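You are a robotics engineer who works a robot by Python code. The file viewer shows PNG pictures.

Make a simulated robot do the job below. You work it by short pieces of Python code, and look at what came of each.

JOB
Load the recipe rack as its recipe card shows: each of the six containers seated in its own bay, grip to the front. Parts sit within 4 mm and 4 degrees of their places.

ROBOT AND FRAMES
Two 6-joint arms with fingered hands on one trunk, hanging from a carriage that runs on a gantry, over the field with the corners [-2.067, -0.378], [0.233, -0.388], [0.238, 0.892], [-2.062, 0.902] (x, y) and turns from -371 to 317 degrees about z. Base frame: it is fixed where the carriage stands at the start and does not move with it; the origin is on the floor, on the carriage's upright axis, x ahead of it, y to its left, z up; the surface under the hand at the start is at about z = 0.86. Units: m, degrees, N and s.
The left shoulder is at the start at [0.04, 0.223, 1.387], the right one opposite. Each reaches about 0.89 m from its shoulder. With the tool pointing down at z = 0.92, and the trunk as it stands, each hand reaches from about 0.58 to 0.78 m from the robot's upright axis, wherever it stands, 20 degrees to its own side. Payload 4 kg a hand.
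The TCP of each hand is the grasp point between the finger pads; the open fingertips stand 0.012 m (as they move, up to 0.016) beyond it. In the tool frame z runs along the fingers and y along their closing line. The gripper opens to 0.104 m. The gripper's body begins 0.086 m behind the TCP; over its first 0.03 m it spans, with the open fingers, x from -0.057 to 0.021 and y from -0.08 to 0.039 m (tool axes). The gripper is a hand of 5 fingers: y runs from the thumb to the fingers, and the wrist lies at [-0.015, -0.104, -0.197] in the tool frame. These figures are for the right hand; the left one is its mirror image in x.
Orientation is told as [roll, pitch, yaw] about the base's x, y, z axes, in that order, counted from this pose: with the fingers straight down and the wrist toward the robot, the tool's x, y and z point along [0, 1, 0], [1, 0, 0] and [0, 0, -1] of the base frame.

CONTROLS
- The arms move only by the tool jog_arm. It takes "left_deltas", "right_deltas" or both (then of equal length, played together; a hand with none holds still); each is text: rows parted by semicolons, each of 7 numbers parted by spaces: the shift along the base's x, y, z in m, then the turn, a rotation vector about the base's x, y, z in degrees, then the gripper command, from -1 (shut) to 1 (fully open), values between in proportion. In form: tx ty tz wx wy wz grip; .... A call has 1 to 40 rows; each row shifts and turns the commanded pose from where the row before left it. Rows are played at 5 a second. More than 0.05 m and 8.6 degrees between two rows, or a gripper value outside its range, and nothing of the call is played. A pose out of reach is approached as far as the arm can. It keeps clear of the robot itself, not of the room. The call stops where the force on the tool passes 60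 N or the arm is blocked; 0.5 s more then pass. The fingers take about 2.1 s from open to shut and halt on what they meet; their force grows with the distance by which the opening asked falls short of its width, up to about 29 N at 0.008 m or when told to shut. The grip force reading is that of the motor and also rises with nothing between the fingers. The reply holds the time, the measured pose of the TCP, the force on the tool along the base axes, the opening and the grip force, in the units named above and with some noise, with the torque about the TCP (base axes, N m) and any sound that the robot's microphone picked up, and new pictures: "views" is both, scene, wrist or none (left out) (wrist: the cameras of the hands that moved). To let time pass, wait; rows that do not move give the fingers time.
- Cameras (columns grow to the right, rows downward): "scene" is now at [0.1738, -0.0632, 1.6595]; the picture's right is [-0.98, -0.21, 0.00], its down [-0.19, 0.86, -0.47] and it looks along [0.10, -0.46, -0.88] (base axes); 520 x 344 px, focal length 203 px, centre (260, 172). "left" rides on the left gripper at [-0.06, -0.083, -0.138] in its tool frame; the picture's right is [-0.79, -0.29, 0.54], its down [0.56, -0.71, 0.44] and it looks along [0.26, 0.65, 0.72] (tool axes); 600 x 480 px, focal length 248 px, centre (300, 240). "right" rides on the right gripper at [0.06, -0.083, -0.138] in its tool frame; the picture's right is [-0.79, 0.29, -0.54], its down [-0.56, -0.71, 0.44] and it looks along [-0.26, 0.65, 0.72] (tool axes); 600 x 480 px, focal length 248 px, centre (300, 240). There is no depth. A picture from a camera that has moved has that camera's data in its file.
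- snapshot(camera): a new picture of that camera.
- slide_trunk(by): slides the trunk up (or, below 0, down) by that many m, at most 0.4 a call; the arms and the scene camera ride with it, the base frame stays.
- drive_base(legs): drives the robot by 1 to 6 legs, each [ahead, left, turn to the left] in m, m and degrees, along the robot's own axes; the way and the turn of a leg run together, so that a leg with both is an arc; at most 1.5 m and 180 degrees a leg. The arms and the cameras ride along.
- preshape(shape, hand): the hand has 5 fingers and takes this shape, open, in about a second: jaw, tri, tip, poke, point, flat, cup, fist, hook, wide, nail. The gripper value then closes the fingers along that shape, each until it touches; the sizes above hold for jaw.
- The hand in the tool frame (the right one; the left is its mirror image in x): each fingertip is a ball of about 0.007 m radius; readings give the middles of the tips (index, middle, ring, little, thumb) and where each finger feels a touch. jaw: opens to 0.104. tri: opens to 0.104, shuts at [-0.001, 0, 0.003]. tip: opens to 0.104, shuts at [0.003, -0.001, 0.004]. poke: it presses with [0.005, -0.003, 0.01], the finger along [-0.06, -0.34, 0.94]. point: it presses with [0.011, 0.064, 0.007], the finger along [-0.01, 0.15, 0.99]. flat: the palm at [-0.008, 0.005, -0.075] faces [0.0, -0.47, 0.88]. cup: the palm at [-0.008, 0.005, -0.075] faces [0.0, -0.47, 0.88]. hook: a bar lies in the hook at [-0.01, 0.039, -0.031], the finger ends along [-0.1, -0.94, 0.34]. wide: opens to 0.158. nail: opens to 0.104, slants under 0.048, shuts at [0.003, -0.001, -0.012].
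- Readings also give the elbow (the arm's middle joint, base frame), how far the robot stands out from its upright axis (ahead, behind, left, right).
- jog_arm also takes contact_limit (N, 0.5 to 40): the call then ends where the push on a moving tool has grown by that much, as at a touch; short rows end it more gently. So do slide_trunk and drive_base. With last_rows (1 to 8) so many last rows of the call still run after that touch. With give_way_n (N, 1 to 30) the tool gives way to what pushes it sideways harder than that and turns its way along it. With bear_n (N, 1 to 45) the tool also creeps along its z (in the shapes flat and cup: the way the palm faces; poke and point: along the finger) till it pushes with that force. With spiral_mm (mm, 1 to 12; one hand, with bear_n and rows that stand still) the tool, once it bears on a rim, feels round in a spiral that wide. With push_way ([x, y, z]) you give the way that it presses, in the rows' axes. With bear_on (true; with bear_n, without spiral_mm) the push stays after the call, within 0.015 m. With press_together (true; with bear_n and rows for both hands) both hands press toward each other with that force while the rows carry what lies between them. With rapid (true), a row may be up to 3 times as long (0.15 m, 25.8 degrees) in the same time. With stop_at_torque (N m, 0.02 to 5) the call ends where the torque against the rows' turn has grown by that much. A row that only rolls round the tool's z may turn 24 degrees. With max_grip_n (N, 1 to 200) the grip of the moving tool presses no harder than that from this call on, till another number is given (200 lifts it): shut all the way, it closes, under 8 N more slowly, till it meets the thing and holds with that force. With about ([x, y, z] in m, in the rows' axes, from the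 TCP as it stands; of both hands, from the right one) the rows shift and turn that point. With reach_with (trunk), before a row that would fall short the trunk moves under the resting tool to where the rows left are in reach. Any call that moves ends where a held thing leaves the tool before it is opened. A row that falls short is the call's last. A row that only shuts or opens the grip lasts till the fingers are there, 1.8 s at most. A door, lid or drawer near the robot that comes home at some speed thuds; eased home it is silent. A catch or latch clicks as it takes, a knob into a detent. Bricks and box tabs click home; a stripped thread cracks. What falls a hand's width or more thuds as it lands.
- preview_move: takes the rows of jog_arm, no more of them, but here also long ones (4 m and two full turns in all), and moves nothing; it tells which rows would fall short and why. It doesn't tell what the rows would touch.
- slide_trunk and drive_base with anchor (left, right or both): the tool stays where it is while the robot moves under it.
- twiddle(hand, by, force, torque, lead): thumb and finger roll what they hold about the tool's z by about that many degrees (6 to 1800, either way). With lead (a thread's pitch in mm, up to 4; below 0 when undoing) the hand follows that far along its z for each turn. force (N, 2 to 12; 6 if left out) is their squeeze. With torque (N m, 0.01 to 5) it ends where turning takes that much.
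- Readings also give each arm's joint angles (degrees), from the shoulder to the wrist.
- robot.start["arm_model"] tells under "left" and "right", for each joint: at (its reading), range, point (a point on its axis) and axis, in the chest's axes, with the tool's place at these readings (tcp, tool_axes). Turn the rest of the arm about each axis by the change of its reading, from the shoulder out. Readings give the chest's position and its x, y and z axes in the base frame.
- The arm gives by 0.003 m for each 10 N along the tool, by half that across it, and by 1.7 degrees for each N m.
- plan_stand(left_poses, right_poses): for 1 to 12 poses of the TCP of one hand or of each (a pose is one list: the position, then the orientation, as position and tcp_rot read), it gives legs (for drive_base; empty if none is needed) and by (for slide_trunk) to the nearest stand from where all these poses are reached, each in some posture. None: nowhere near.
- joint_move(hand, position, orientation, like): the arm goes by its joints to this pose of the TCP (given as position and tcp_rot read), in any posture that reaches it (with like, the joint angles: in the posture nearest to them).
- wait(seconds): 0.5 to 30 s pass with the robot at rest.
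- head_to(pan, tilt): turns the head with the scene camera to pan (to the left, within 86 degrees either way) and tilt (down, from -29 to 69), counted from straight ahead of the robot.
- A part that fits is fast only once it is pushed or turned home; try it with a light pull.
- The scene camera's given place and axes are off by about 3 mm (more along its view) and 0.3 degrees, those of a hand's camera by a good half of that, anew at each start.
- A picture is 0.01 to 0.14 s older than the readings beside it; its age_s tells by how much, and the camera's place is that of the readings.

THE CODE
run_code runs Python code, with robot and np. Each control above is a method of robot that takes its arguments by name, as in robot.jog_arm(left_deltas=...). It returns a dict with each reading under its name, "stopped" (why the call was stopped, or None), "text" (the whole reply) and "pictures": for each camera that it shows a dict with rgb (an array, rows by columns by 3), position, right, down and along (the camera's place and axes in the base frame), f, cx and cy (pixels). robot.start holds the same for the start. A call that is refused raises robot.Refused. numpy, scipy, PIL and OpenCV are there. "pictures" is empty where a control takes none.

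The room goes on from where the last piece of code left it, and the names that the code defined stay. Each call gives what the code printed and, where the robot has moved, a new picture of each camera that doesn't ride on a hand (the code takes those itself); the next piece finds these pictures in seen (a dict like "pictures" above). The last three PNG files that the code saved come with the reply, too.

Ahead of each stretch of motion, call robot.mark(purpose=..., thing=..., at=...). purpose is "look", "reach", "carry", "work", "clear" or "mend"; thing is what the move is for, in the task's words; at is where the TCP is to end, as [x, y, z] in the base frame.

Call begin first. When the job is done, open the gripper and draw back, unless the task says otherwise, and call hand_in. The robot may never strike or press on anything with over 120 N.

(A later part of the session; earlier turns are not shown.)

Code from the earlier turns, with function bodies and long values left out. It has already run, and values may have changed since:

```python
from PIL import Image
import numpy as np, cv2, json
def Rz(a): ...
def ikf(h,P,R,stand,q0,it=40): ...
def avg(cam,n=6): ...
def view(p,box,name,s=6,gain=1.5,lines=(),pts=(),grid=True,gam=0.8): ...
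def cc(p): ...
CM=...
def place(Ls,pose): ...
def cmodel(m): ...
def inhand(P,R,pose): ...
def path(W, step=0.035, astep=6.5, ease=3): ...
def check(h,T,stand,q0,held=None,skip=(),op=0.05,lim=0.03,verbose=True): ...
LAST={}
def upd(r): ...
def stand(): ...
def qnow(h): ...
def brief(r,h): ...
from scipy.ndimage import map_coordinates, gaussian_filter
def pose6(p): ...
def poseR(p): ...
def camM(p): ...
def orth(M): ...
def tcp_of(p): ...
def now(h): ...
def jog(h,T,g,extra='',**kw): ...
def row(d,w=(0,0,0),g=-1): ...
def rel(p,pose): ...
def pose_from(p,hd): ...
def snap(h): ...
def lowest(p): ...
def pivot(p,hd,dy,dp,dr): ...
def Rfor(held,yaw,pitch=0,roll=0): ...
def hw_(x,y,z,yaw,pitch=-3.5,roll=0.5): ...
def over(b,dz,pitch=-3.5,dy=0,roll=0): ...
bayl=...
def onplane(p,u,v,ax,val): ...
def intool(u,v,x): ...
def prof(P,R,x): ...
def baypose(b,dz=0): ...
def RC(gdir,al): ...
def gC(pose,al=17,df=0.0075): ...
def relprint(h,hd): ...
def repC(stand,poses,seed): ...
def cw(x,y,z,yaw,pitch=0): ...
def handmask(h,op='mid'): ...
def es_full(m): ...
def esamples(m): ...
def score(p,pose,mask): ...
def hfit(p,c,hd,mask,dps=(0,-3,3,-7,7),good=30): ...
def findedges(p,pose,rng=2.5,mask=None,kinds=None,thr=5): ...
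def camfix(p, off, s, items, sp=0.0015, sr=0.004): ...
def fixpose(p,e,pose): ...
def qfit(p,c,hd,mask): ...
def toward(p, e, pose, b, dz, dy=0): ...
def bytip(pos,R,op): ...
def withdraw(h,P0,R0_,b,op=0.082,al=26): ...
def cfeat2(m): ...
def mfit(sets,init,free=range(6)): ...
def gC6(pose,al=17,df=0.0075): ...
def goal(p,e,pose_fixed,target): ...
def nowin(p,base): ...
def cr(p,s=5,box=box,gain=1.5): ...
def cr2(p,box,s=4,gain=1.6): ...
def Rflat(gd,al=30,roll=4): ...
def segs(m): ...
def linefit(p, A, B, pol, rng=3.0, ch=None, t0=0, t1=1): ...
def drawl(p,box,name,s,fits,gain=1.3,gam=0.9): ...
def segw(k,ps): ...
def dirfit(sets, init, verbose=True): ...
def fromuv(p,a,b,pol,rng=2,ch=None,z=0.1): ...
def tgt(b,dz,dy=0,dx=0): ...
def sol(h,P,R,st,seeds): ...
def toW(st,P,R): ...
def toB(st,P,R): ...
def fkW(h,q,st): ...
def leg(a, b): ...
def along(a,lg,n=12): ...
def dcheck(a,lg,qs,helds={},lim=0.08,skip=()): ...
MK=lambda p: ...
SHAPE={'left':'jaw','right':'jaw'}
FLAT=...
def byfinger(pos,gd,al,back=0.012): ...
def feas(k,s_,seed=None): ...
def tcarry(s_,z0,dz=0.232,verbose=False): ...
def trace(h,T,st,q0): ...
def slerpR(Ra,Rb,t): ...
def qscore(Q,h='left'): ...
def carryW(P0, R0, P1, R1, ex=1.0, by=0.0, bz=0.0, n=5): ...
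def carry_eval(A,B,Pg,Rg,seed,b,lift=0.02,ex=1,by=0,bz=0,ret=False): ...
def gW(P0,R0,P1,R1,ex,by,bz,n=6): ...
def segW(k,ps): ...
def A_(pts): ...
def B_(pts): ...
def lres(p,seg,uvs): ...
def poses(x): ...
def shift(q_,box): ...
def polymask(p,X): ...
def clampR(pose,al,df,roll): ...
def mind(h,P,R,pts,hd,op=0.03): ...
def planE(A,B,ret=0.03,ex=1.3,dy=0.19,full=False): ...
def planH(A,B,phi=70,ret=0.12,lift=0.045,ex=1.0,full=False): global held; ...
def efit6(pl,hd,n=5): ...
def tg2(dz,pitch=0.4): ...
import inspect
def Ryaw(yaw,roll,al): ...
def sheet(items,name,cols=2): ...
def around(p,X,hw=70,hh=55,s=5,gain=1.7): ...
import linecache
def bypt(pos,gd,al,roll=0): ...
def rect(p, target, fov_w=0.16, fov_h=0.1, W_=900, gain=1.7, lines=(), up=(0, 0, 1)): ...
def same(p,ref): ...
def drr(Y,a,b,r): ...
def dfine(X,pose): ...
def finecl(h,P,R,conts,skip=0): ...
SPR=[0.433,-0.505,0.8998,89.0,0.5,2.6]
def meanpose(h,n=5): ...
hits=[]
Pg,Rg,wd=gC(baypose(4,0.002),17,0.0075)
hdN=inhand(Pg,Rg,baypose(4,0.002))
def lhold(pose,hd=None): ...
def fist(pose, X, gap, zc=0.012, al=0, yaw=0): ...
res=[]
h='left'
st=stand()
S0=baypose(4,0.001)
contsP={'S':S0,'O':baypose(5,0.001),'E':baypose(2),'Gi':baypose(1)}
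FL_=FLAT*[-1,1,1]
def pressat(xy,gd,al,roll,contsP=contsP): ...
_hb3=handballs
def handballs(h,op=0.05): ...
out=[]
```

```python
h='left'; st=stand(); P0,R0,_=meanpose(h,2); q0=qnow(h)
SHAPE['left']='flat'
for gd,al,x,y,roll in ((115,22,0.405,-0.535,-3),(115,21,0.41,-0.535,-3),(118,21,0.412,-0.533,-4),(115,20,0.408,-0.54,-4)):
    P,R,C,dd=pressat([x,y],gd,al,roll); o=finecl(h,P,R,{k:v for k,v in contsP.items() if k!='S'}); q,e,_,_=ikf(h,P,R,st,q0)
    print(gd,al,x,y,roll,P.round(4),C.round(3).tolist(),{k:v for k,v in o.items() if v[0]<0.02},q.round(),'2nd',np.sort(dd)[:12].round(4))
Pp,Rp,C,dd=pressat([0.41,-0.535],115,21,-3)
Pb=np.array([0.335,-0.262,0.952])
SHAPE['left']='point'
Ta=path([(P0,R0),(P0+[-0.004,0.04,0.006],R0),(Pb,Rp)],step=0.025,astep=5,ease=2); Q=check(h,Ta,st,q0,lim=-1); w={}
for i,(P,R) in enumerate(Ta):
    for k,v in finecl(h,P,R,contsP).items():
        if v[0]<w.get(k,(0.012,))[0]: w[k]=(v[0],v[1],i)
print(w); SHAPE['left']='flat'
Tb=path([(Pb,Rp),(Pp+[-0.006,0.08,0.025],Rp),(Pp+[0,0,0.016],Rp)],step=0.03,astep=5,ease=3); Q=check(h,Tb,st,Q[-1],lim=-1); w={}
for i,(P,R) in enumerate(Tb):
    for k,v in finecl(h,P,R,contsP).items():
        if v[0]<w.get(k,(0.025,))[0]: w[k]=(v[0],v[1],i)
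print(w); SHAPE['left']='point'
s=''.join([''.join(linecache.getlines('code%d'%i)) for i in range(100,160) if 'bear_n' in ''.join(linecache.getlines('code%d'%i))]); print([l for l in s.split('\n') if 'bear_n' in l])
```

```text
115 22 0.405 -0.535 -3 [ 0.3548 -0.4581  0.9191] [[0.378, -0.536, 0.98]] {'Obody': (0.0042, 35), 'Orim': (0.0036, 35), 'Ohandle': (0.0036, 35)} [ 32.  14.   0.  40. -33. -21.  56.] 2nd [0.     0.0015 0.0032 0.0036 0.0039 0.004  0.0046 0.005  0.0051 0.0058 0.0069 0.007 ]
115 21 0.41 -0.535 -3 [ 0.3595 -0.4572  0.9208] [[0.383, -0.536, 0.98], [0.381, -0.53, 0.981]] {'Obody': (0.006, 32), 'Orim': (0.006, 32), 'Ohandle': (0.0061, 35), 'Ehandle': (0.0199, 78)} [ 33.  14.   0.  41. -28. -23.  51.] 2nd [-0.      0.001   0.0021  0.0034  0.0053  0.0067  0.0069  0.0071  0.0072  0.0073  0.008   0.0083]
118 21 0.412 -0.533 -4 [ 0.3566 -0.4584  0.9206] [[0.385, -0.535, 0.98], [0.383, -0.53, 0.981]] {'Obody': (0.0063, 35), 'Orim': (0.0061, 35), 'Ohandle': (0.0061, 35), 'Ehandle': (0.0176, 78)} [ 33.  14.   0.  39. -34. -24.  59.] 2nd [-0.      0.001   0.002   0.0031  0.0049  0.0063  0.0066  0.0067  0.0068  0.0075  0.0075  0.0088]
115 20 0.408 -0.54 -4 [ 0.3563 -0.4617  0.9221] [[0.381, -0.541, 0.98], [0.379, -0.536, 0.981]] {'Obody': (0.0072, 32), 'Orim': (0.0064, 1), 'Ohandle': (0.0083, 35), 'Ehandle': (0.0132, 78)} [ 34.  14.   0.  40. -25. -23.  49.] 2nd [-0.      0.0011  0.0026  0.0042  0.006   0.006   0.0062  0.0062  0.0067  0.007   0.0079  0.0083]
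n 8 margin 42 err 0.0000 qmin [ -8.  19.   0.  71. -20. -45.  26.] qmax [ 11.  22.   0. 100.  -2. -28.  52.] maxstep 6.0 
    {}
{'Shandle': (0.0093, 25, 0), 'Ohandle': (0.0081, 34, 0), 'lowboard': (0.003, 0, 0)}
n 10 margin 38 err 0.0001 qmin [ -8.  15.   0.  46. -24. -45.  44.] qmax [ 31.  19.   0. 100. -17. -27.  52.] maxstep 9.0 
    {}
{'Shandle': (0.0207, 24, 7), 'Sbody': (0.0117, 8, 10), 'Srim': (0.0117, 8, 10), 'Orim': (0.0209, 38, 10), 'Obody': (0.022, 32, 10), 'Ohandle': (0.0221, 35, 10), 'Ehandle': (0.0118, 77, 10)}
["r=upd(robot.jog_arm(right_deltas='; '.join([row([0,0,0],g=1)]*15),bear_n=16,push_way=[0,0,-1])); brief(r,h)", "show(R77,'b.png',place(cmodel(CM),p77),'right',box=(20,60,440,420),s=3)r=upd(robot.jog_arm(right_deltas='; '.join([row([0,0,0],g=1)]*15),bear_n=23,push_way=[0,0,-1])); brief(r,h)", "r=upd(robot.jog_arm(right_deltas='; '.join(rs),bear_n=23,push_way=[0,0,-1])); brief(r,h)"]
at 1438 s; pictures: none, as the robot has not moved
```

```python
SHAPE['left']='flat'
for gd,al,x,y,roll in ((118,21,0.42,-0.535,-4),(120,21,0.422,-0.53,-5),(120,20,0.422,-0.53,-3),(122,21,0.425,-0.528,-4)):
    P,R,C,dd=pressat([x,y],gd,al,roll); o=finecl(h,P,R,{k:v for k,v in contsP.items() if k!='S'}); q,e,_,_=ikf(h,P,R,st,q0)
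    print(gd,al,x,y,roll,P.round(4),C.round(3).tolist(),'idx tip',(P+R@FL_[0]).round(3),{k:v for k,v in o.items() if v[0]<0.02},q.round(),'mid finger gap',min(dd[8:14].min(),dd[49:59].min()).round(4))
Pp,Rp,C,dd=pressat([0.422,-0.53],120,20.5,-4); print(Pp)
SHAPE['left']='point'; P0,R0,_=meanpose(h,2)
Pb=np.array([0.33,-0.265,0.952])
Ta=path([(P0,R0),(P0+[-0.004,0.04,0.006],R0),(Pb,Rp)],step=0.025,astep=5,ease=2); Q=check(h,Ta,st,q0,lim=-1); w={}
for i,(P,R) in enumerate(Ta):
    for k,v in finecl(h,P,R,contsP).items():
        if v[0]<w.get(k,(0.012,))[0]: w[k]=(v[0],v[1],i)
print(w)
robot.mark(purpose='mend',thing='bean sprouts container, to press it home with the flat hand',at=Pp.round(4).tolist())
r=jog(h,Ta,-1)
r=upd(robot.preshape(shape='flat',hand='left')); brief(r,'left'); SHAPE['left']='flat'
pD=avg('left',3); pc=cc(pD)
view(pc,(200,40,560,340),'a.png',4,1.7,sum([place(cmodel(CM),ps) for ps in (baypose(4,0.001),baypose(5,0.001),baypose(6,0.001))],[])+bayl((5,6))[::2])
```

```text
118 21 0.42 -0.535 -4 [ 0.3646 -0.4604  0.9182] [[0.393, -0.537, 0.977], [0.387, -0.522, 0.981], [0.391, -0.532, 0.979], [0.389, -0.527, 0.98]] idx tip [ 0.393 -0.537  0.977] {'Obody': (0.0037, 35), 'Orim': (0.0037, 35), 'Ohandle': (0.0045, 35), 'Ehandle': (0.0167, 78)} [ 34.  15.   0.  36. -35. -22.  60.] mid finger gap 0.0073
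120 21 0.422 -0.53 -5 [ 0.3633 -0.4578  0.9171] [[0.388, -0.518, 0.981], [0.393, -0.528, 0.978], [0.391, -0.523, 0.979], [0.386, -0.513, 0.982]] idx tip [ 0.395 -0.533  0.977] {'Obody': (0.003, 35), 'Orim': (0.0029, 35), 'Ohandle': (0.0034, 35), 'Ehandle': (0.0189, 78)} [ 34.  14.   0.  37. -37. -23.  65.] mid finger gap 0.0062
120 20 0.422 -0.53 -3 [ 0.3645 -0.456   0.9188] [[0.388, -0.518, 0.981], [0.393, -0.528, 0.978], [0.391, -0.523, 0.979], [0.386, -0.513, 0.982]] idx tip [ 0.395 -0.533  0.976] {'Obody': (0.0032, 32), 'Orim': (0.0032, 32), 'Ohandle': (0.0051, 35), 'Ehandle': (0.0141, 78)} [ 34.  14.   0.  38. -35. -25.  60.] mid finger gap 0.0076
122 21 0.425 -0.528 -4 [ 0.3646 -0.4574  0.9162] [[0.391, -0.517, 0.979], [0.393, -0.522, 0.978], [0.388, -0.512, 0.981], [0.386, -0.508, 0.982]] idx tip [ 0.398 -0.532  0.975] {'Obody': (0.0017, 35), 'Orim': (0.0017, 35), 'Ohandle': (0.002, 35), 'Ehandle': (0.0167, 78)} [ 34.  14.   0.  35. -42. -24.  69.] mid finger gap 0.0059
[ 0.3639 -0.4569  0.9179]
n 8 margin 40 err 0.0000 qmin [ -6.  17.   0.  71. -24. -49.  26.] qmax [ 11.  22.   0.  99.  -2. -28.  55.] maxstep 7.0 
    {}
{'Shandle': (0.0093, 25, 0), 'Ohandle': (0.0081, 34, 0), 'lowboard': (0.003, 0, 0)}
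stopped None | t 1445.9 {'position': [0.3309, -0.2653, 0.9523], 'tcp_rot': [-4.2, -20.6, -58.3], 'contact_force': [-0.3, -0.7, 0.1], 'wrist_torque': [0.01, 0.01, -0.05], 'opening': 0.0959, 'grip_force': 0.2, 'shape': 'point', 'fingertips': [[-0.0109, 0.0638, 0.0001], [0.01, -0.0071, -0.0576], [0.0261, -0.0099, -0.0627], [0.0424, -0.0106, -0.0666], [-0.0186, 0.0315, -0.0279]], 'joint angles': [-5.8, 16.4, 0.0, 99.1, -24.5, -49.0, 55.3], "joints allow a turn about the tool's z of": [170.0, -120.0]}
["left joints allow a turn about the tool's z of: [170.0, -120.0]"]
  at [ 0.3306 -0.2652  0.9531] [ -4.1476 -20.4901 -58.5371] off [ 0.0006 -0.0002  0.0011] [ 0.0236 -0.1195  0.0116]
stopped None | t 1447.7 {'position': [0.3306, -0.2653, 0.9521], 'tcp_rot': [-4.2, -20.5, -58.3], 'contact_force': [0.0, -0.4, 0.6], 'wrist_torque': [0.02, 0.0, -0.01], 'opening': 0.0959, 'grip_force': 0.1, 'shape': 'flat', 'fingertips': [[-0.0152, 0.0933, -0.0232], [0.0103, 0.098, -0.0124], [0.0339, 0.0911, -0.0177], [0.0565, 0.0664, -0.027], [-0.0428, 0.0549, -0.046]], 'joint angles': [-5.8, 16.4, 0.0, 99.1, -24.5, -48.9, 55.3]}
at 1450 s; pictures: scene, a.png
```

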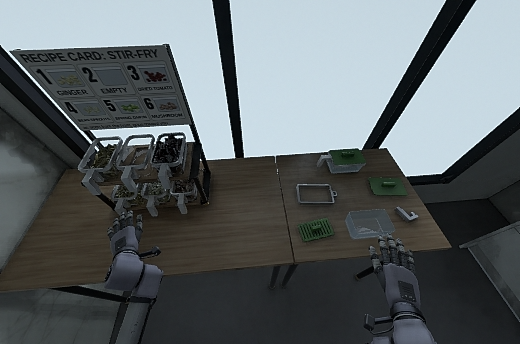

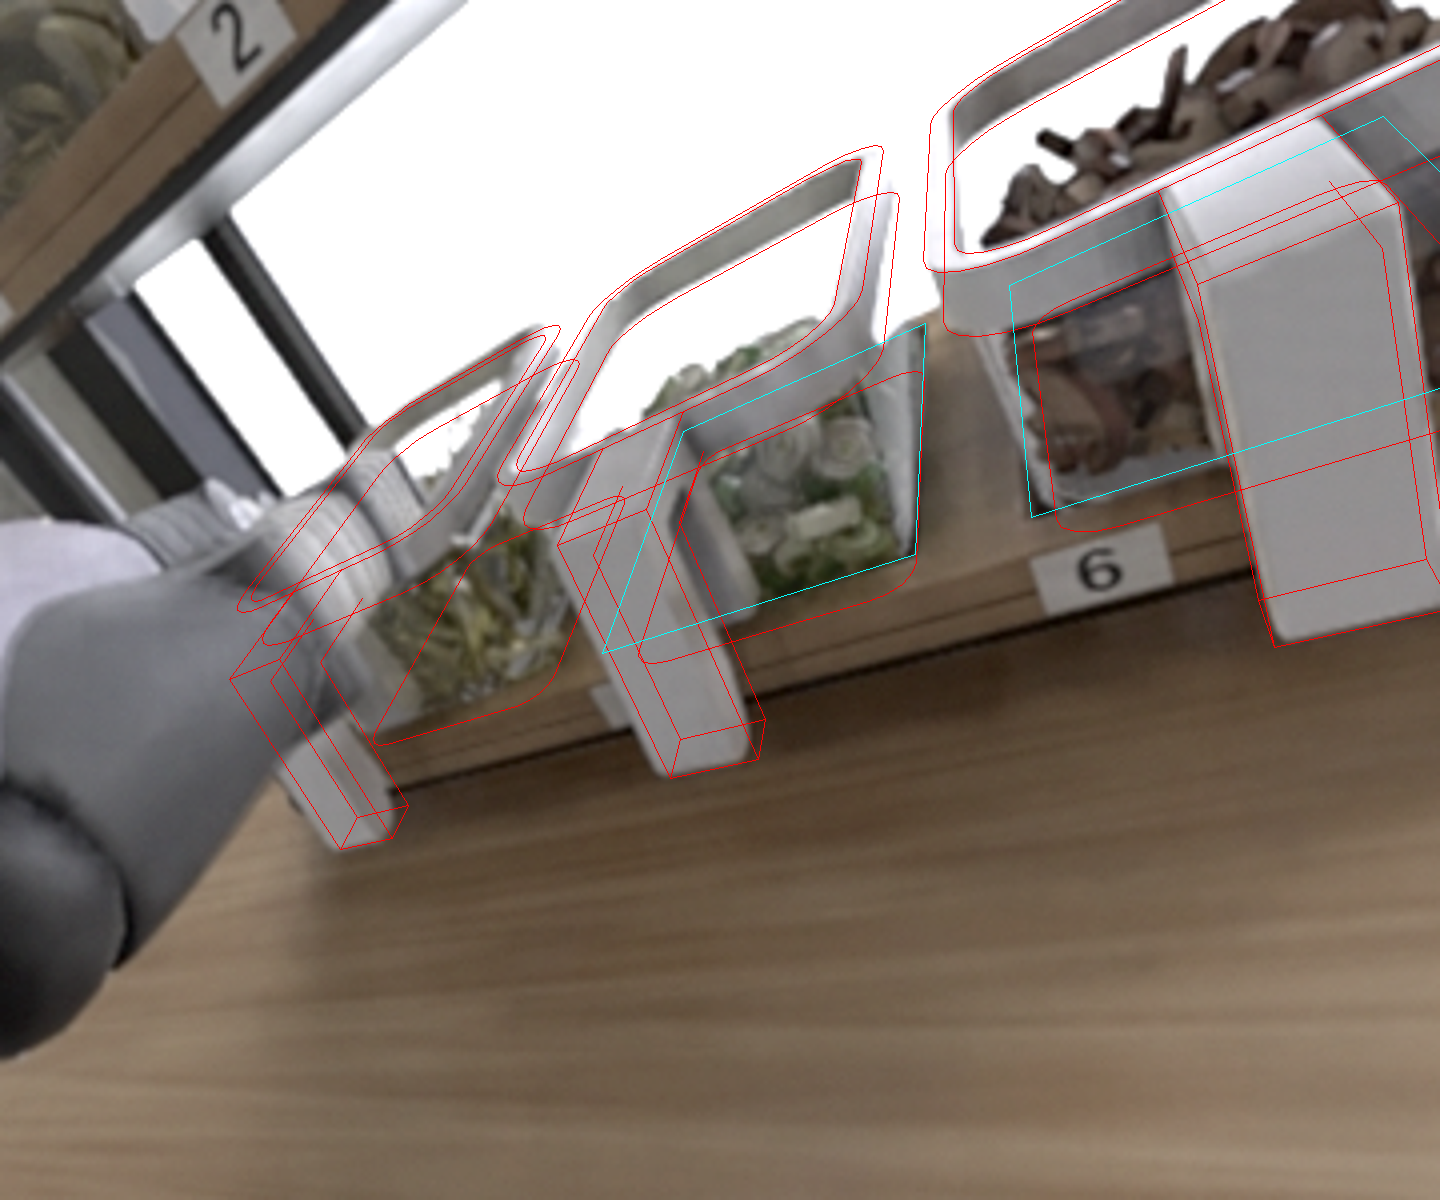

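```python
h='left'; st=stand(); P0,R0,_=meanpose(h,2); q0=qnow(h)
Pp,Rp,C,dd=pressat([0.417,-0.532],117,20.5,-6); print(Pp,C.round(3).tolist(),(Pp+Rp@FL_[0]).round(3),{k:v for k,v in finecl(h,Pp,Rp,{k:v for k,v in contsP.items() if k!='S'}).items() if v[0]<0.025})
Tb=path([(P0,R0),(Pp+[-0.012,0.085,0.026],Rp),(Pp+[0,0,0.016],Rp)],step=0.03,astep=5,ease=3); Q=check(h,Tb,st,q0,lim=-1); w={}
for i,(P,R) in enumerate(Tb):
    for k,v in finecl(h,P,R,{**contsP,'S':SPR}).items():
        if v[0]<w.get(k,(0.025,))[0]: w[k]=(v[0],v[1],i)
print(w)
if min(v[0] for v in w.values())>0.006:
    r=jog(h,Tb,1)
    pD=avg('left',3); pc=cc(pD); P,R=tcp_of(pD); print((np.array(LAST['left_fingertips'])@R.T+P).round(4))
    view(pc,(200,100,560,400),'a.png',4,1.7,sum([place(cmodel(CM),ps) for ps in (baypose(4,0.001),baypose(5,0.001))],[]))
```

```text
[ 0.3611 -0.4568  0.9198] [[0.39, -0.533, 0.979], [0.388, -0.528, 0.98], [0.386, -0.523, 0.981]] [ 0.39  -0.533  0.979] {'Obody': (0.0065, 32), 'Orim': (0.0061, 35), 'Ohandle': (0.0068, 35), 'Ehandle': (0.0211, 78)}
n 10 margin 38 err 0.0001 qmin [ -6.  15.   0.  46. -24. -49.  48.] qmax [ 31.  17.   0.  99. -17. -27.  55.] maxstep 9.0 
    {}
{'Srim': (0.0069, 8, 10), 'Shandle': (0.0154, 24, 7), 'Sbody': (0.0069, 8, 10), 'Orim': (0.0221, 35, 10), 'Obody': (0.0224, 35, 10), 'Ohandle': (0.0225, 35, 10), 'Ehandle': (0.0136, 77, 10)}
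stopped None | t 1457.7 {'position': [0.3613, -0.4556, 0.9367], 'tcp_rot': [-6.7, -20.5, -60.4], 'contact_force': [-0.1, -0.5, -0.2], 'wrist_torque': [0.02, -0.02, 0.0], 'opening': 0.0959, 'grip_force': 0.1, 'shape': 'flat', 'fingertips': [[-0.0153, 0.0961, -0.0248], [0.0102, 0.1058, -0.0189], [0.0344, 0.0963, -0.0237], [0.0591, 0.0751, -0.0362], [-0.04, 0.0564, -0.0469]], 'joint angles': [31.5, 15.0, 0.0, 46.3, -22.5, -27.1, 49.8], "joints allow a turn about the tool's z of": [60.0, -50.0]}
["left joints allow a turn about the tool's z of: [60.0, -50.0]"]
  at [ 0.3618 -0.4565  0.9387] [ -6.6725 -20.5048 -60.4588] off [0.0007 0.0003 0.0029] [-0.2306  0.1606  0.2088]
[[ 0.3909 -0.5328  0.9971]
 [ 0.4183 -0.5313  0.9923]
 [ 0.435  -0.5108  0.9908]
 [ 0.4462 -0.4778  0.9923]
 [ 0.3492 -0.5037  1.0065]]
at 1460 s; pictures: scene, a.png
```

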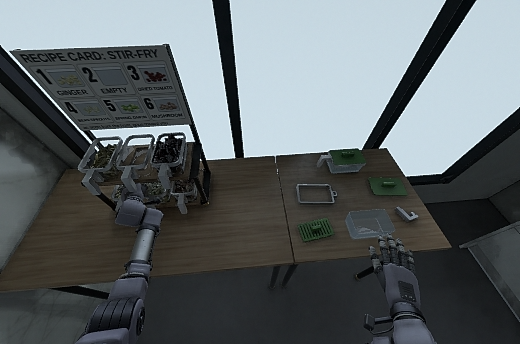

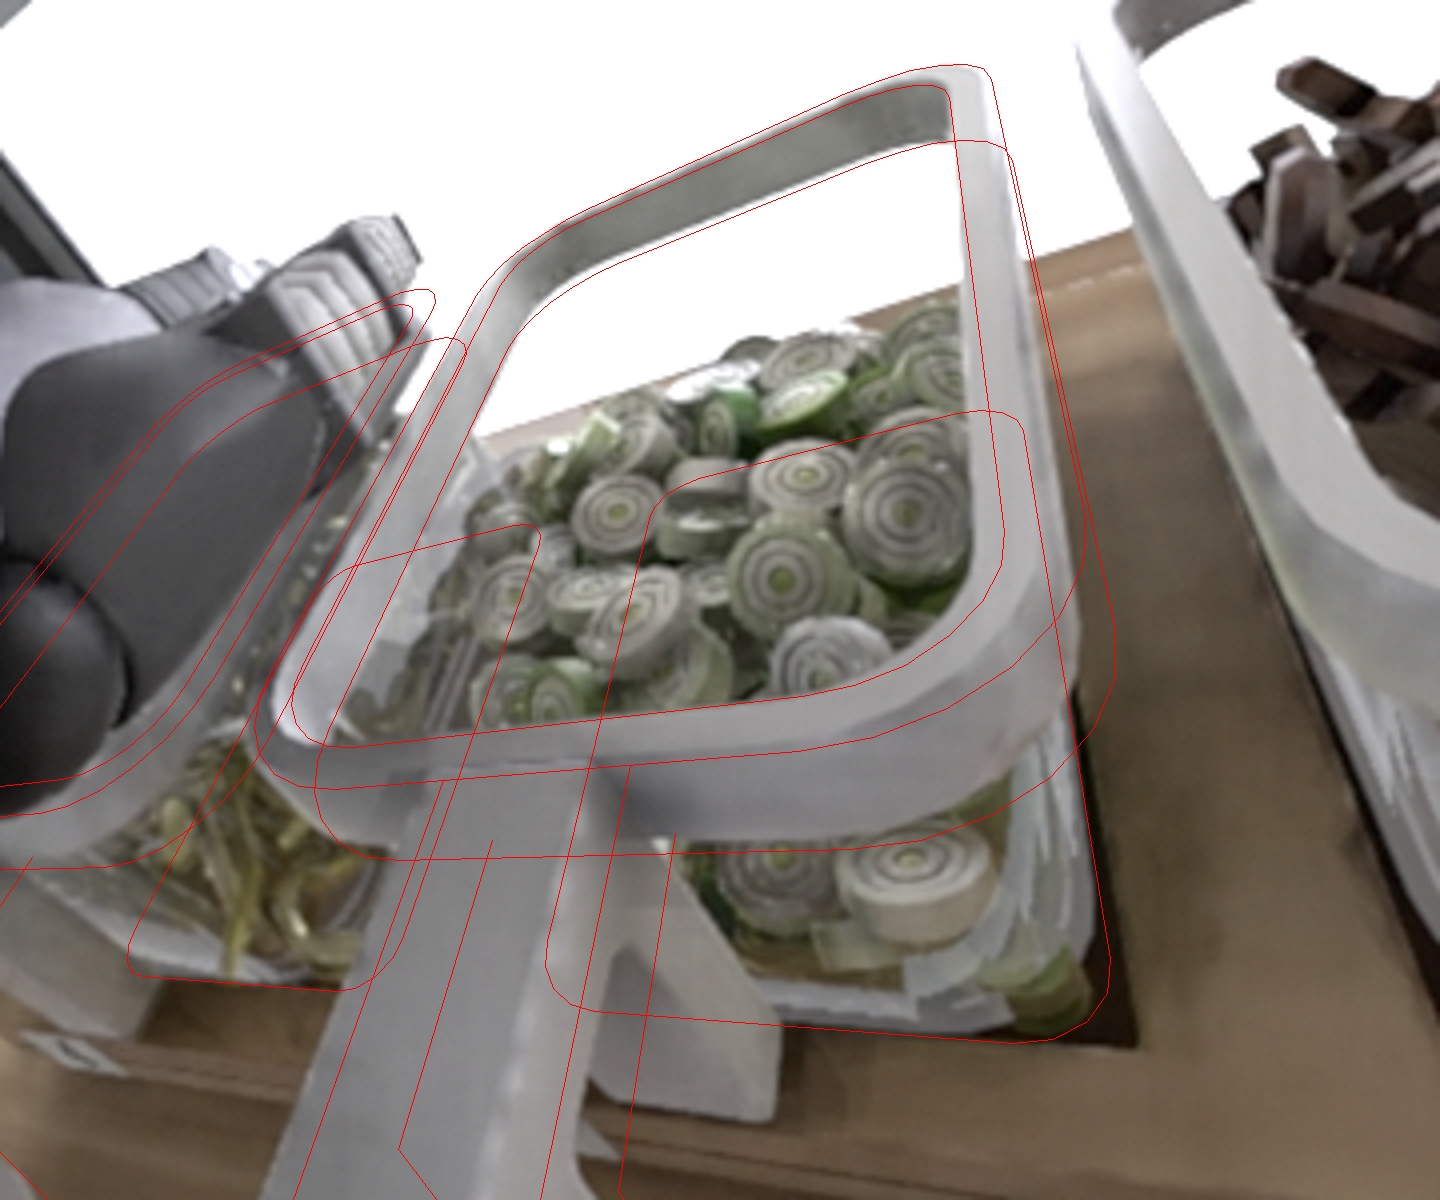

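```python
robot.mark(purpose='work',thing='bean sprouts container, pressed home in bay 4',at=[0.364,-0.457,0.918])
rs=[row((0.0015,0,-0.004),g=1),row((0.001,0,-0.004),g=1),row((0,0,-0.003),g=1)]+[row((0,0,0),g=1)]*32
r=upd(robot.jog_arm(left_deltas='; '.join(rs),bear_n=18,push_way=[0,0,-1],bear_on=True)); brief(r,h)
pD=avg('left',3); pc=cc(pD); P,R=tcp_of(pD); print((np.array(LAST['left_fingertips'])@R.T+P).round(4))
for t in LAST.get('left_touch',[]) or []:
    if t: print('touch',(R@np.array(t)+P).round(4))
view(pc,(120,100,560,420),'a.png',3,1.7,sum([place(cmodel(CM),ps) for ps in (baypose(4,0.001),baypose(5,0.001))],[]))
```

```text
stopped None | t 1468.2 {'position': [0.3669, -0.4641, 0.9046], 'tcp_rot': [-6.7, -21.0, -60.3], 'contact_force': [4.0, 0.8, 17.6], 'mean force': [1.68, 1.47, 16.47], 'still pressing with': 18, 'wrist_torque': [0.01, 0.0, 0.02], 'opening': 0.0001, 'grip_force': 0.0, 'shape': 'flat', 'fingertips': [[-0.0157, 0.0981, -0.0281], [0.0102, 0.1058, -0.0189], [0.0344, 0.0963, -0.0237], [0.0591, 0.0751, -0.0362], [-0.0403, 0.0575, -0.0463]], 'touch': [[-0.0158, 0.0705, -0.0439], None, None, [0.0516, 0.0238, -0.0716], [-0.0159, -0.0106, -0.0753]], 'joint angles': [36.4, 15.2, 0.0, 27.7, -42.5, -14.5, 69.9], "joints allow a turn about the tool's z of": [0.0, -30.0]}
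["left joints allow a turn about the tool's z of: [0.0, -30.0]"]
[[ 0.3967 -0.5401  0.9673]
 [ 0.4239 -0.5379  0.9588]
 [ 0.4405 -0.5174  0.9572]
 [ 0.4516 -0.4844  0.9586]
 [ 0.3549 -0.5117  0.9722]]
touch [ 0.3827 -0.512   0.972 ]
touch [ 0.4186 -0.4332  0.9738]
touch [ 0.3428 -0.4347  0.9721]
at 1470 s; pictures: scene, a.png
```

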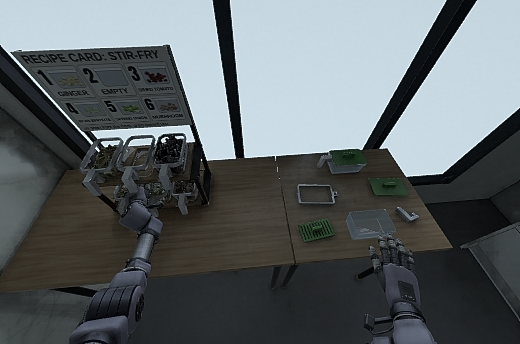

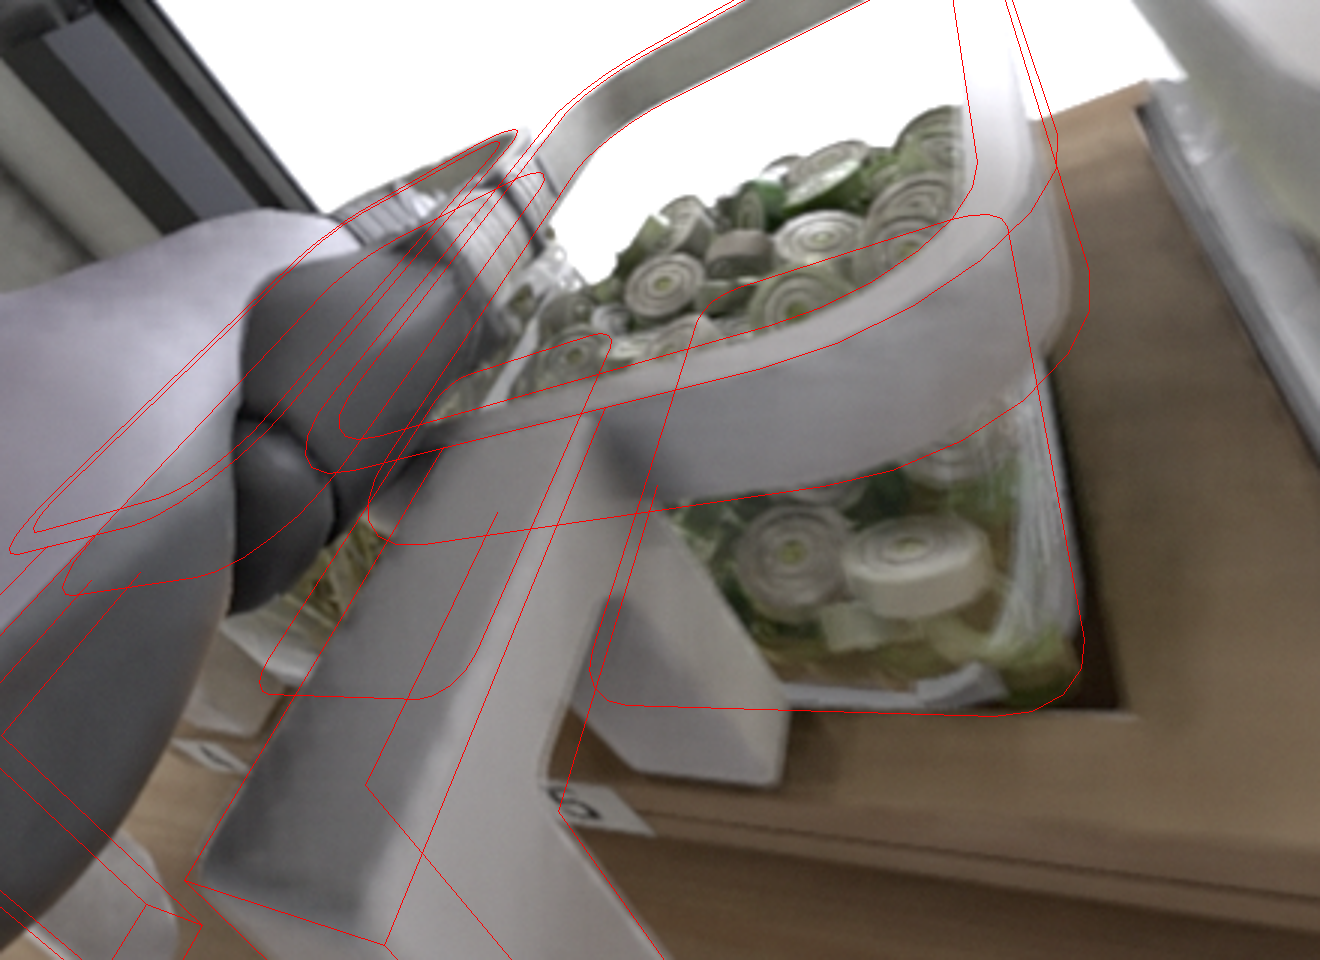

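```python
r=upd(robot.wait(seconds=15)); brief(r,h)
P,R=now(h)
for t in LAST.get('left_touch',[]) or []:
    if t: print('touch',(R@np.array(t)+P).round(4))
# plan the way out to the measuring pose
P0,R0,_=meanpose(h,2); R1=RC(118,24); P1=np.array([0.488,-0.318,0.899]); st=stand(); print(st)
for name,W in dict(a=[(P0,R0),(P0+[-0.002,0.004,0.028],R0),(np.array([0.36,-0.38,0.945]),R0),(np.array([0.385,-0.285,0.945]),slerpR(R0,R1,0.4)),(np.array([0.455,-0.272,0.92]),slerpR(R0,R1,0.8)),(np.array([0.488,-0.30,0.899]),R1)]).items():
    T=path(W,step=0.03,astep=5,ease=2); Q=check(h,T,st,qnow(h),lim=-1); w={}
    for i,(P,R) in list(enumerate(T))[2:]:
        for k,v in finecl(h,P,R,contsP).items():
            if v[0]<w.get(k,(0.025,))[0]: w[k]=(v[0],v[1],i)
    print(w,[t[0].round(3).tolist() for t in T[:4]])
print(finecl(h,P1,R1,contsP))
```

```text
stopped None | t 1489.7 {'position': [0.3676, -0.4655, 0.9052], 'tcp_rot': [-6.4, -20.8, -60.4], 'contact_force': [2.6, -2.5, 19.4], 'mean force': [3.3, -1.33, 17.86], 'still pressing with': 18, 'wrist_torque': [0.24, -0.14, 0.16], 'opening': 0.0001, 'grip_force': 0.2, 'shape': 'flat', 'fingertips': [[-0.0156, 0.0964, -0.0243], [0.0102, 0.1058, -0.0189], [0.0344, 0.0963, -0.0237], [0.0591, 0.0751, -0.0362], [-0.0399, 0.0566, -0.0452]], 'touch': [[-0.0165, 0.069, -0.0437], None, None, [0.0511, 0.0206, -0.0744], [-0.0139, -0.0124, -0.0765]], 'joint angles': [37.2, 15.2, 0.0, 26.2, -44.1, -14.2, 71.2]}
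touch [ 0.3806 -0.5129  0.9708]
touch [ 0.4155 -0.4315  0.975 ]
touch [ 0.3427 -0.4337  0.9722]
[-0.0581, 0.2709, -95.50307293783432, 1.4039]
n 14 margin 23 err 0.0001 qmin [ -7.  15.   0.  25. -45. -41.  48.] qmax [ 38.  32.   0.  91. -17. -13.  73.] maxstep 14.0 
    {}
{'Sbody': (0.0056, 16, 2), 'Srim': (0.0056, 16, 2), 'Shandle': (0.0181, 16, 5), 'Obody': (0.0184, 35, 2), 'Orim': (0.0184, 35, 2), 'Ohandle': (0.0196, 35, 2), 'Ehandle': (0.0119, 78, 2)} [[0.367, -0.467, 0.905], [0.366, -0.467, 0.914], [0.365, -0.463, 0.932], [0.362, -0.437, 0.941]]
{'Sbody': (0.0485, 0), 'Srim': (0.0453, 0), 'Shandle': (0.0159, 32), 'Obody': (0.1211, 32), 'Orim': (0.1182, 32), 'Ohandle': (0.1246, 79), 'Ebody': (0.1753, 32), 'Erim': (0.2154, 32), 'Ehandle': (0.1574, 79), 'Gibody': (0.1336, 38), 'Girim': (0.1859, 39), 'Gihandle': (0.1198, 5), 'table': (0.092, 8), 'lowboard': (0.048, 8), 'upboard': (0.1131, 38), 'postL': (0.0212, 0)}
at 1492 s; pictures: scene
```

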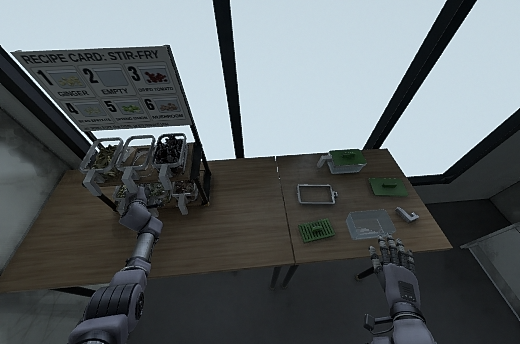

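```python
P0,R0,_=meanpose(h,2); P1=np.array([0.488,-0.283,0.905]); up=np.array([0,0,0.005])
W=[(P0,R0),(P0+[-0.002,0.002,0.029]+up,R0),(np.array([0.36,-0.38,0.945])+up,R0),(np.array([0.385,-0.285,0.945])+up,slerpR(R0,R1,0.4)),(np.array([0.445,-0.27,0.925])+up,slerpR(R0,R1,0.8)),(P1+up,R1)]
T=path(W,step=0.03,astep=5,ease=3); print([t[0].round(3).tolist() for t in T[:5]])
robot.mark(purpose='clear',thing='bean sprouts container',at=P1.tolist())
r=jog(h,T,1); tRel=r['t']
pF=[snap('left') for i in range(6)]
pm2=cc(pF[0]); pm2['rgb']=np.mean([p['rgb'] for p in pF],0).round().astype(np.uint8)
for k in ['position','right','down','along']: pm2[k]=np.mean([cc(p)[k] for p in pF],0)
Ls=sum([place(cmodel(CM),baypose(b,0.001)) for b in (4,5)],[])+bayl((4,5))[::2]
Image.fromarray(rect(pm2,[0.40,-0.43,0.935],0.24,0.13,1700,lines=Ls)['rgb']).save('a.png')
Image.fromarray(rect(pm2,[0.40,-0.43,0.935],0.24,0.13,1700)['rgb']).save('b.png')
```

```text
[[0.366, -0.465, 0.905], [0.366, -0.465, 0.912], [0.365, -0.465, 0.926], [0.363, -0.457, 0.943], [0.362, -0.429, 0.947]]
stopped None | t 1500.6 {'position': [0.4875, -0.2744, 0.8987], 'tcp_rot': [-0.3, -23.3, -62.3], 'contact_force': [-0.3, -0.6, 0.7], 'wrist_torque': [0.01, 0.0, 0.01], 'opening': 0.096, 'grip_force': 0.1, 'shape': 'flat', 'fingertips': [[-0.0151, 0.0944, -0.0239], [0.0102, 0.1058, -0.0189], [0.0344, 0.0963, -0.0237], [0.0591, 0.0751, -0.0362], [-0.0409, 0.0566, -0.0468]], 'joint angles': [-4.0, 33.0, 0.0, 71.8, -23.3, -23.1, 68.2], "joints allow a turn about the tool's z of": [10.0, -160.0]}
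["left joints allow a turn about the tool's z of: [10.0, -160.0]"]
  at [ 0.4875 -0.2732  0.8983] [ -0.0668 -23.3106 -62.3878] off [-0.0005  0.0098 -0.0117] [ 0.5812  0.3757 -0.4146]
at 1505 s; pictures: scene, a.png, b.png
```

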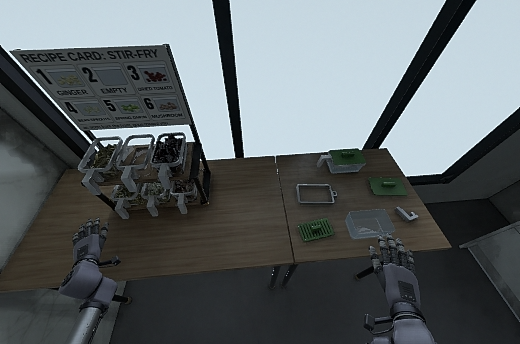

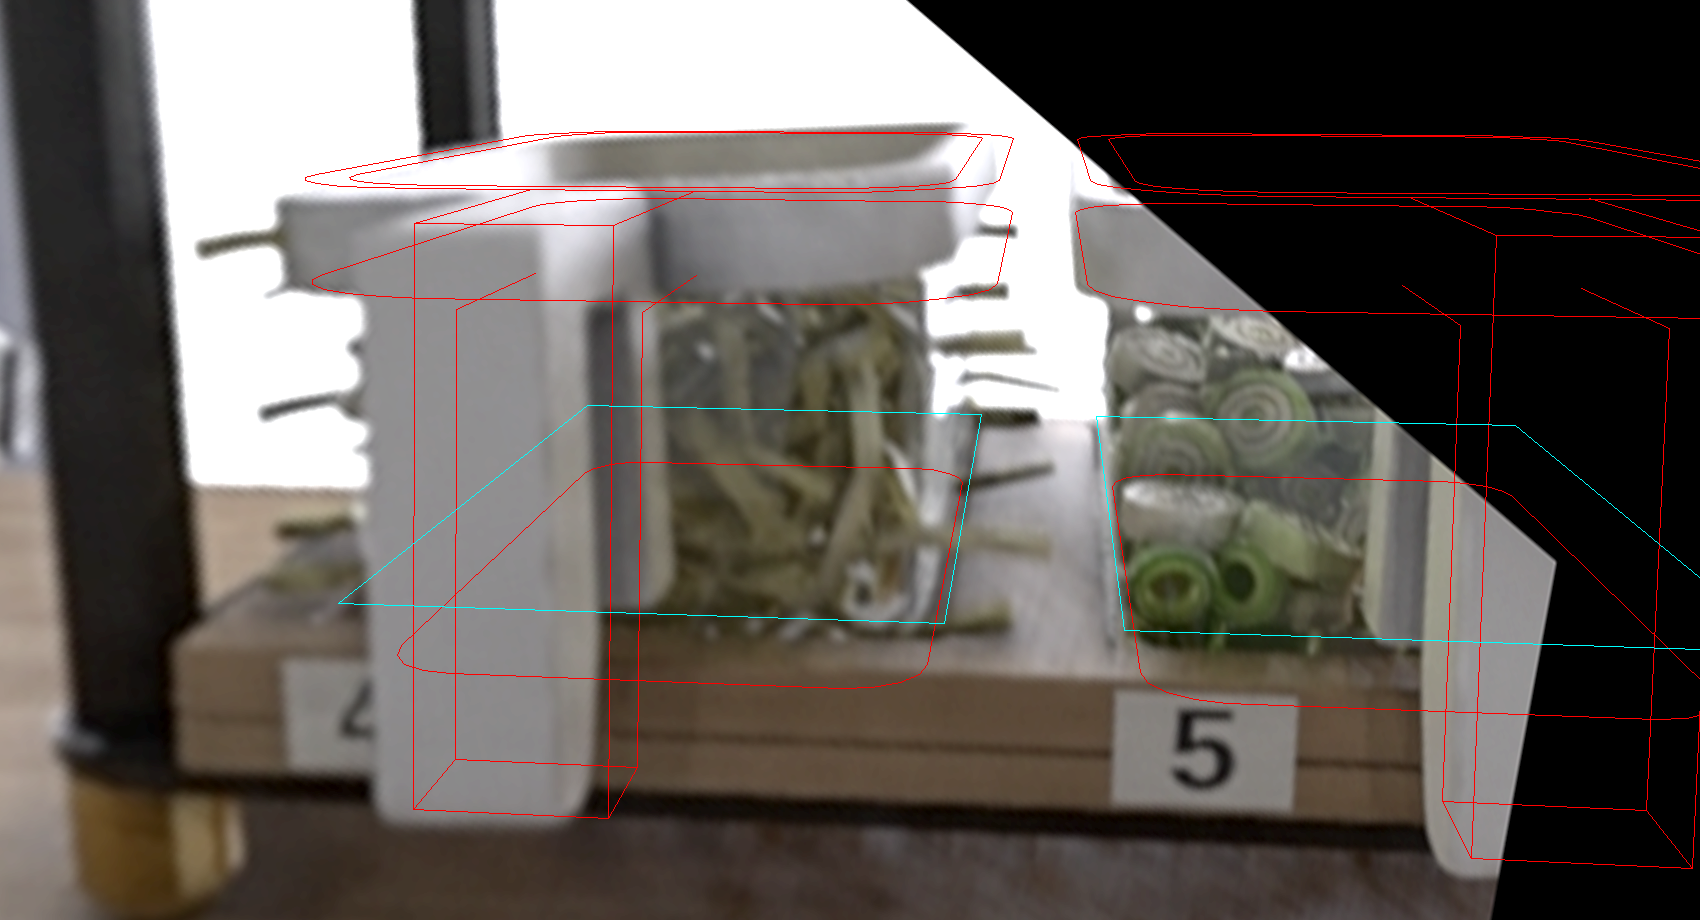

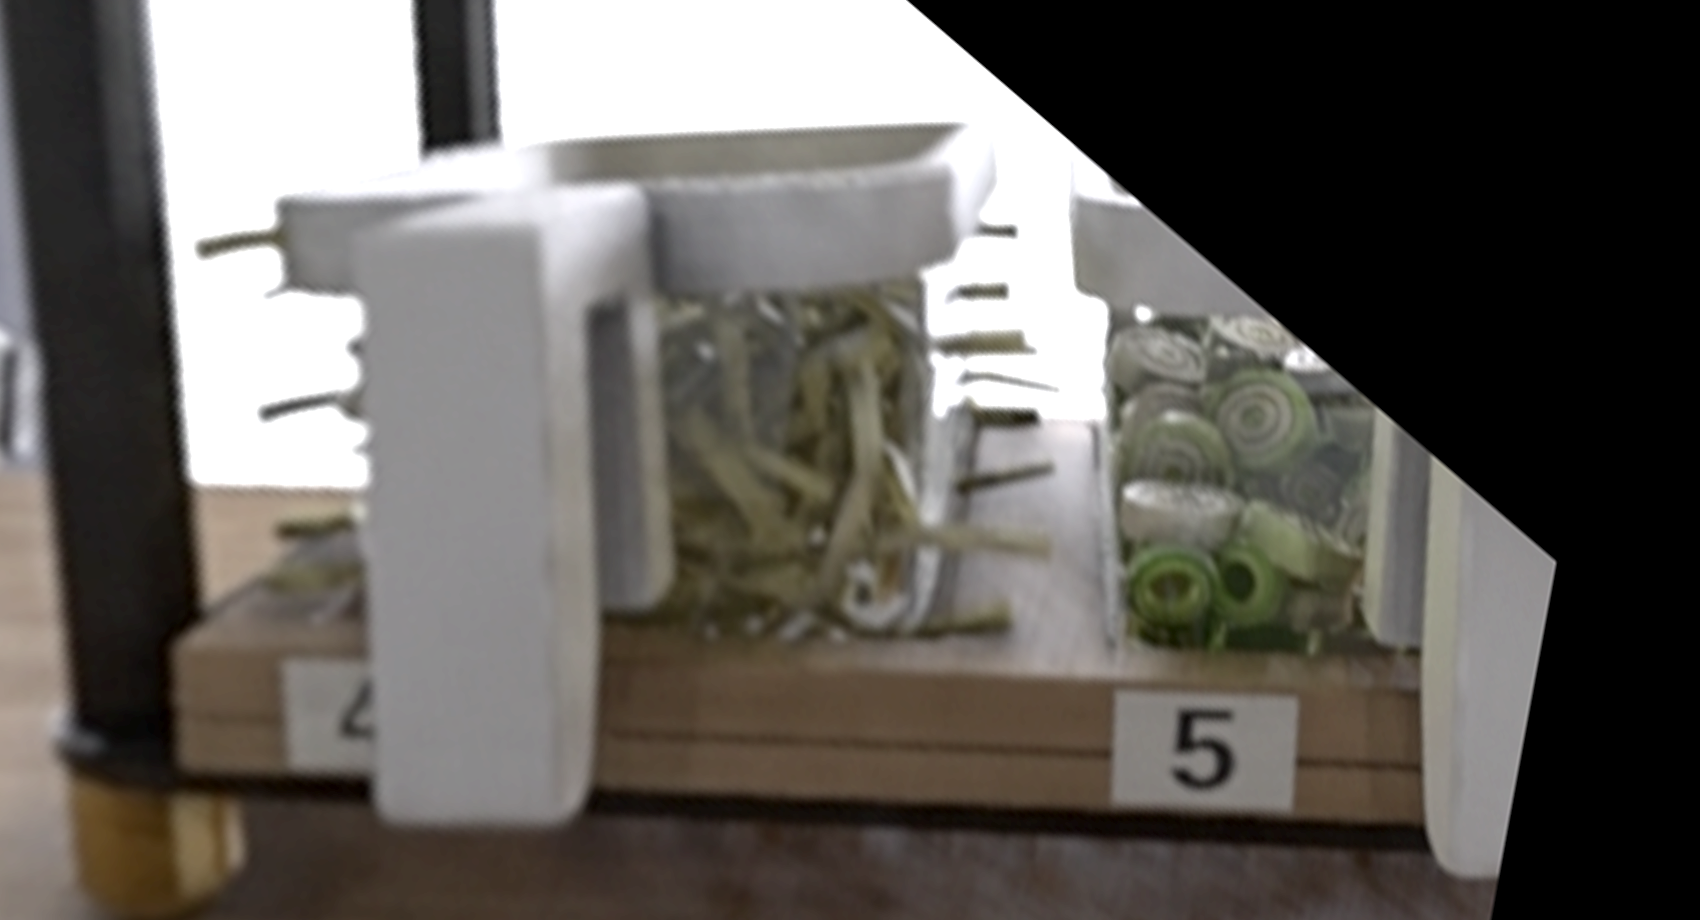

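```python
pH=[snap('left') for i in range(40)]
base=cc(pH[0])
for k in ['position','right','down','along']: base[k]=np.mean([cc(p)[k] for p in pH],0)
V=[rect(same(p,base),[0.40,-0.43,0.935],0.24,0.13,1200,gain=1.2) for p in pH]
A_=np.array([v['rgb'].astype(np.float32).mean(2) for v in V]); A_/=A_[:,480:560,450:750].mean((1,2))[:,None,None]; A_*=100
M_=A_.mean(0); s_=1200/1700
def vshift(box):
    x0,y0,x1,y1=[int(b*s_) for b in box]; m=gaussian_filter(M_,1.5); gy,gx=np.gradient(m); out=[]
    for a in A_:
        d=(gaussian_filter(a[y0-8:y1+8,x0-8:x1+8],1.5)[8:-8,8:-8]-m[y0:y1,x0:x1]).ravel(); g=gy[y0:y1,x0:x1].ravel()
        J=np.c_[g,np.ones_like(g)]; out.append(np.linalg.lstsq(J,d,rcond=None)[0][0]/s_)
    return np.array(out)
reg=dict(rimFR=(820,255,910,300),rimBR=(850,110,930,140),rimFL=(290,185,350,212),rimBL=(560,128,640,158),low_tip=(970,595,1005,640),low_mid=(915,608,965,642),up=(985,525,1045,565),mid_tip=(1015,455,1050,485),mid_root=(972,468,1000,495),back=(985,400,1030,428),thin=(985,368,1040,395),high=(960,322,1015,358),leftlow=(275,560,340,592),left2=(285,510,345,540))
Sh={k:vshift(b) for k,b in reg.items()}
rr=Sh['rimFR']/7.1
for k,v in Sh.items(): print('%-9s sd %.1f px  slope vs FR rim %.2f px/mm  corr %.2f'%(k,v.std(),np.polyfit(rr,v,1)[0],np.corrcoef(rr,v)[0,1]))
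print(np.round(rr,1)); print(np.round(Sh['rimBR']/4.4,1)); print(np.round(Sh['rimFL']/6.5,1))
i0=np.argsort(rr)[:6]; i1=np.argsort(rr)[-6:]
def mimg(ix):
    q=dict(base); q['rgb']=np.mean([pH[i]['rgb'] for i in ix],0).round().astype(np.uint8); return rect(q,[0.38,-0.45,0.925],0.07,0.06,800,1.6)['rgb']
sheet([mimg(i0),mimg(i1)],'a.png')
```

```text
rimFR     sd 5.5 px  slope vs FR rim 7.10 px/mm  corr 1.00
rimBR     sd 3.3 px  slope vs FR rim 0.23 px/mm  corr 0.05
rimFL     sd 1.8 px  slope vs FR rim 1.43 px/mm  corr 0.61
rimBL     sd 4.4 px  slope vs FR rim -0.00 px/mm  corr -0.00
low_tip   sd 2.0 px  slope vs FR rim -0.19 px/mm  corr -0.07
low_mid   sd 2.0 px  slope vs FR rim 1.72 px/mm  corr 0.66
up        sd 5.9 px  slope vs FR rim 6.34 px/mm  corr 0.83
mid_tip   sd 3.3 px  slope vs FR rim 2.47 px/mm  corr 0.58
mid_root  sd 3.6 px  slope vs FR rim 3.03 px/mm  corr 0.65
back      sd 2.4 px  slope vs FR rim 1.38 px/mm  corr 0.45
thin      sd 3.0 px  slope vs FR rim 0.76 px/mm  corr 0.19
high      sd 5.1 px  slope vs FR rim 5.78 px/mm  corr 0.88
leftlow   sd 1.0 px  slope vs FR rim -0.06 px/mm  corr -0.05
left2     sd 2.6 px  slope vs FR rim 0.83 px/mm  corr 0.24
[ 1.1 -0.9  0.1 -0.5 -0.9 -0.9  1.4 -0.3 -1.   0.   0.3 -0.  -0.5 -0.5 -0.3 -0.1 -0.7 -0.7 -0.5 -0.3 -0.2 -0.7  0.4  1.3 -0.3  0.2 -0.4 -1.  -0.1  1.   0.7
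  0.6 -0.  -0.  -0.8 -0.8  1.2  1.3  1.5  1.4]
[ 0.9 -1.   0.6 -1.2 -0.4  0.7  0.5 -1.  -0.3  1.2  0.3  0.2  0.1  1.2 -0.2 -0.4 -0.2 -1.1 -0.6  0.7 -0.9  1.4 -1.3  0.   0.6  0.5 -0.6 -0.3  1.3 -0.6 -0.8
 -1.1  0.6 -0.1  1.1 -0.3  0.1  0.1  0.1  0.1]
[-0.1 -0.  -0.1 -0.1 -0.2 -0.1 -0.1 -0.1 -0.1 -0.  -0.1 -0.2 -0.2 -0.2 -0.2 -0.2 -0.2  0.  -0.1 -0.2 -0.  -0.1 -0.   0.  -0.1 -0.1 -0.  -0.1 -0.2  0.1  0.1
 -0.1 -0.1 -0.  -0.1 -0.1  1.   1.   0.5  0.5]
at 1531 s; pictures: a.png
```

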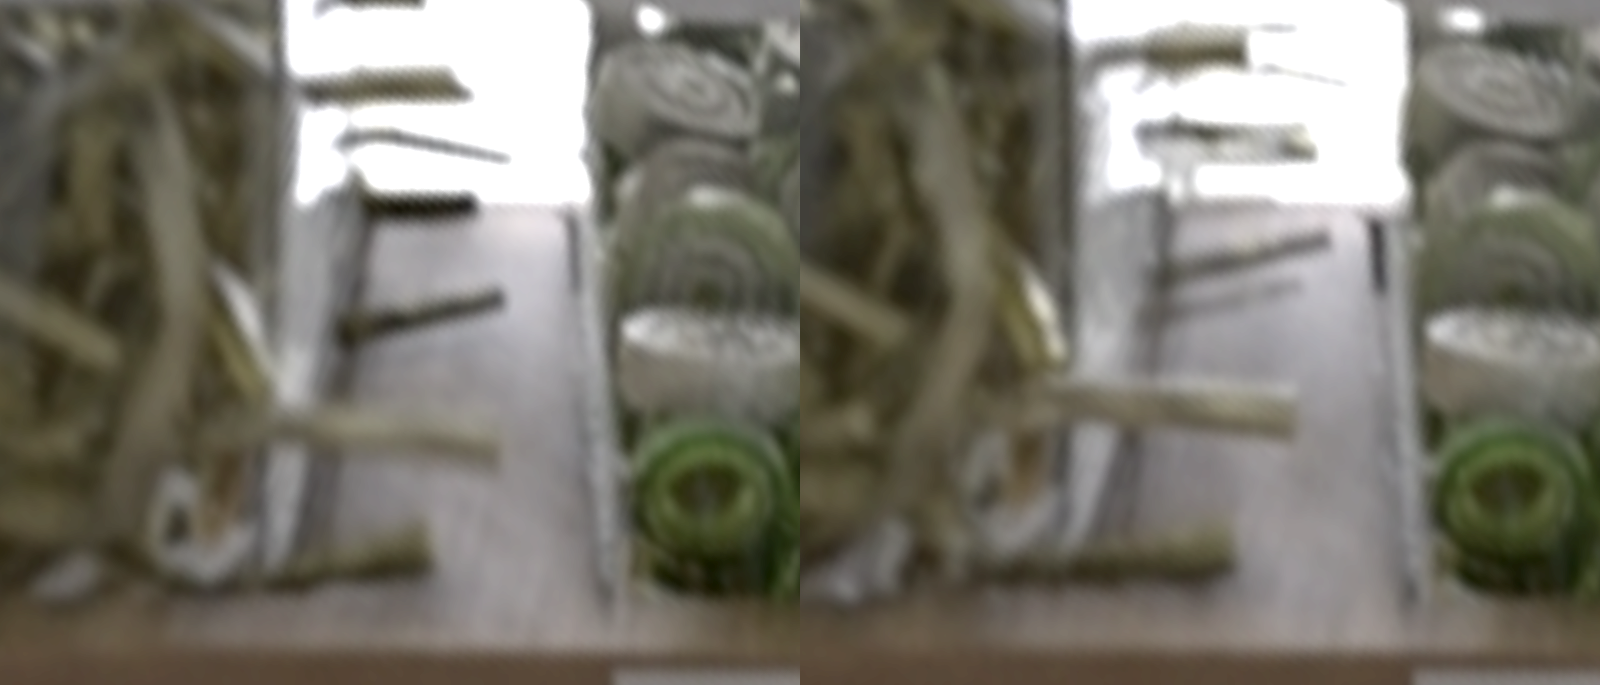

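```python
pI=[snap('left') for i in range(4)]
Ls=place(cmodel(CM),baypose(4,-0.0018))[:2]
sheet([rect(same(p,base),[0.41,-0.45,0.94],0.17,0.095,640,1.6,Ls)['rgb'] for p in pH[32:]+pI],'a.png',3)
```

```text
at 1531 s; pictures: a.png
```

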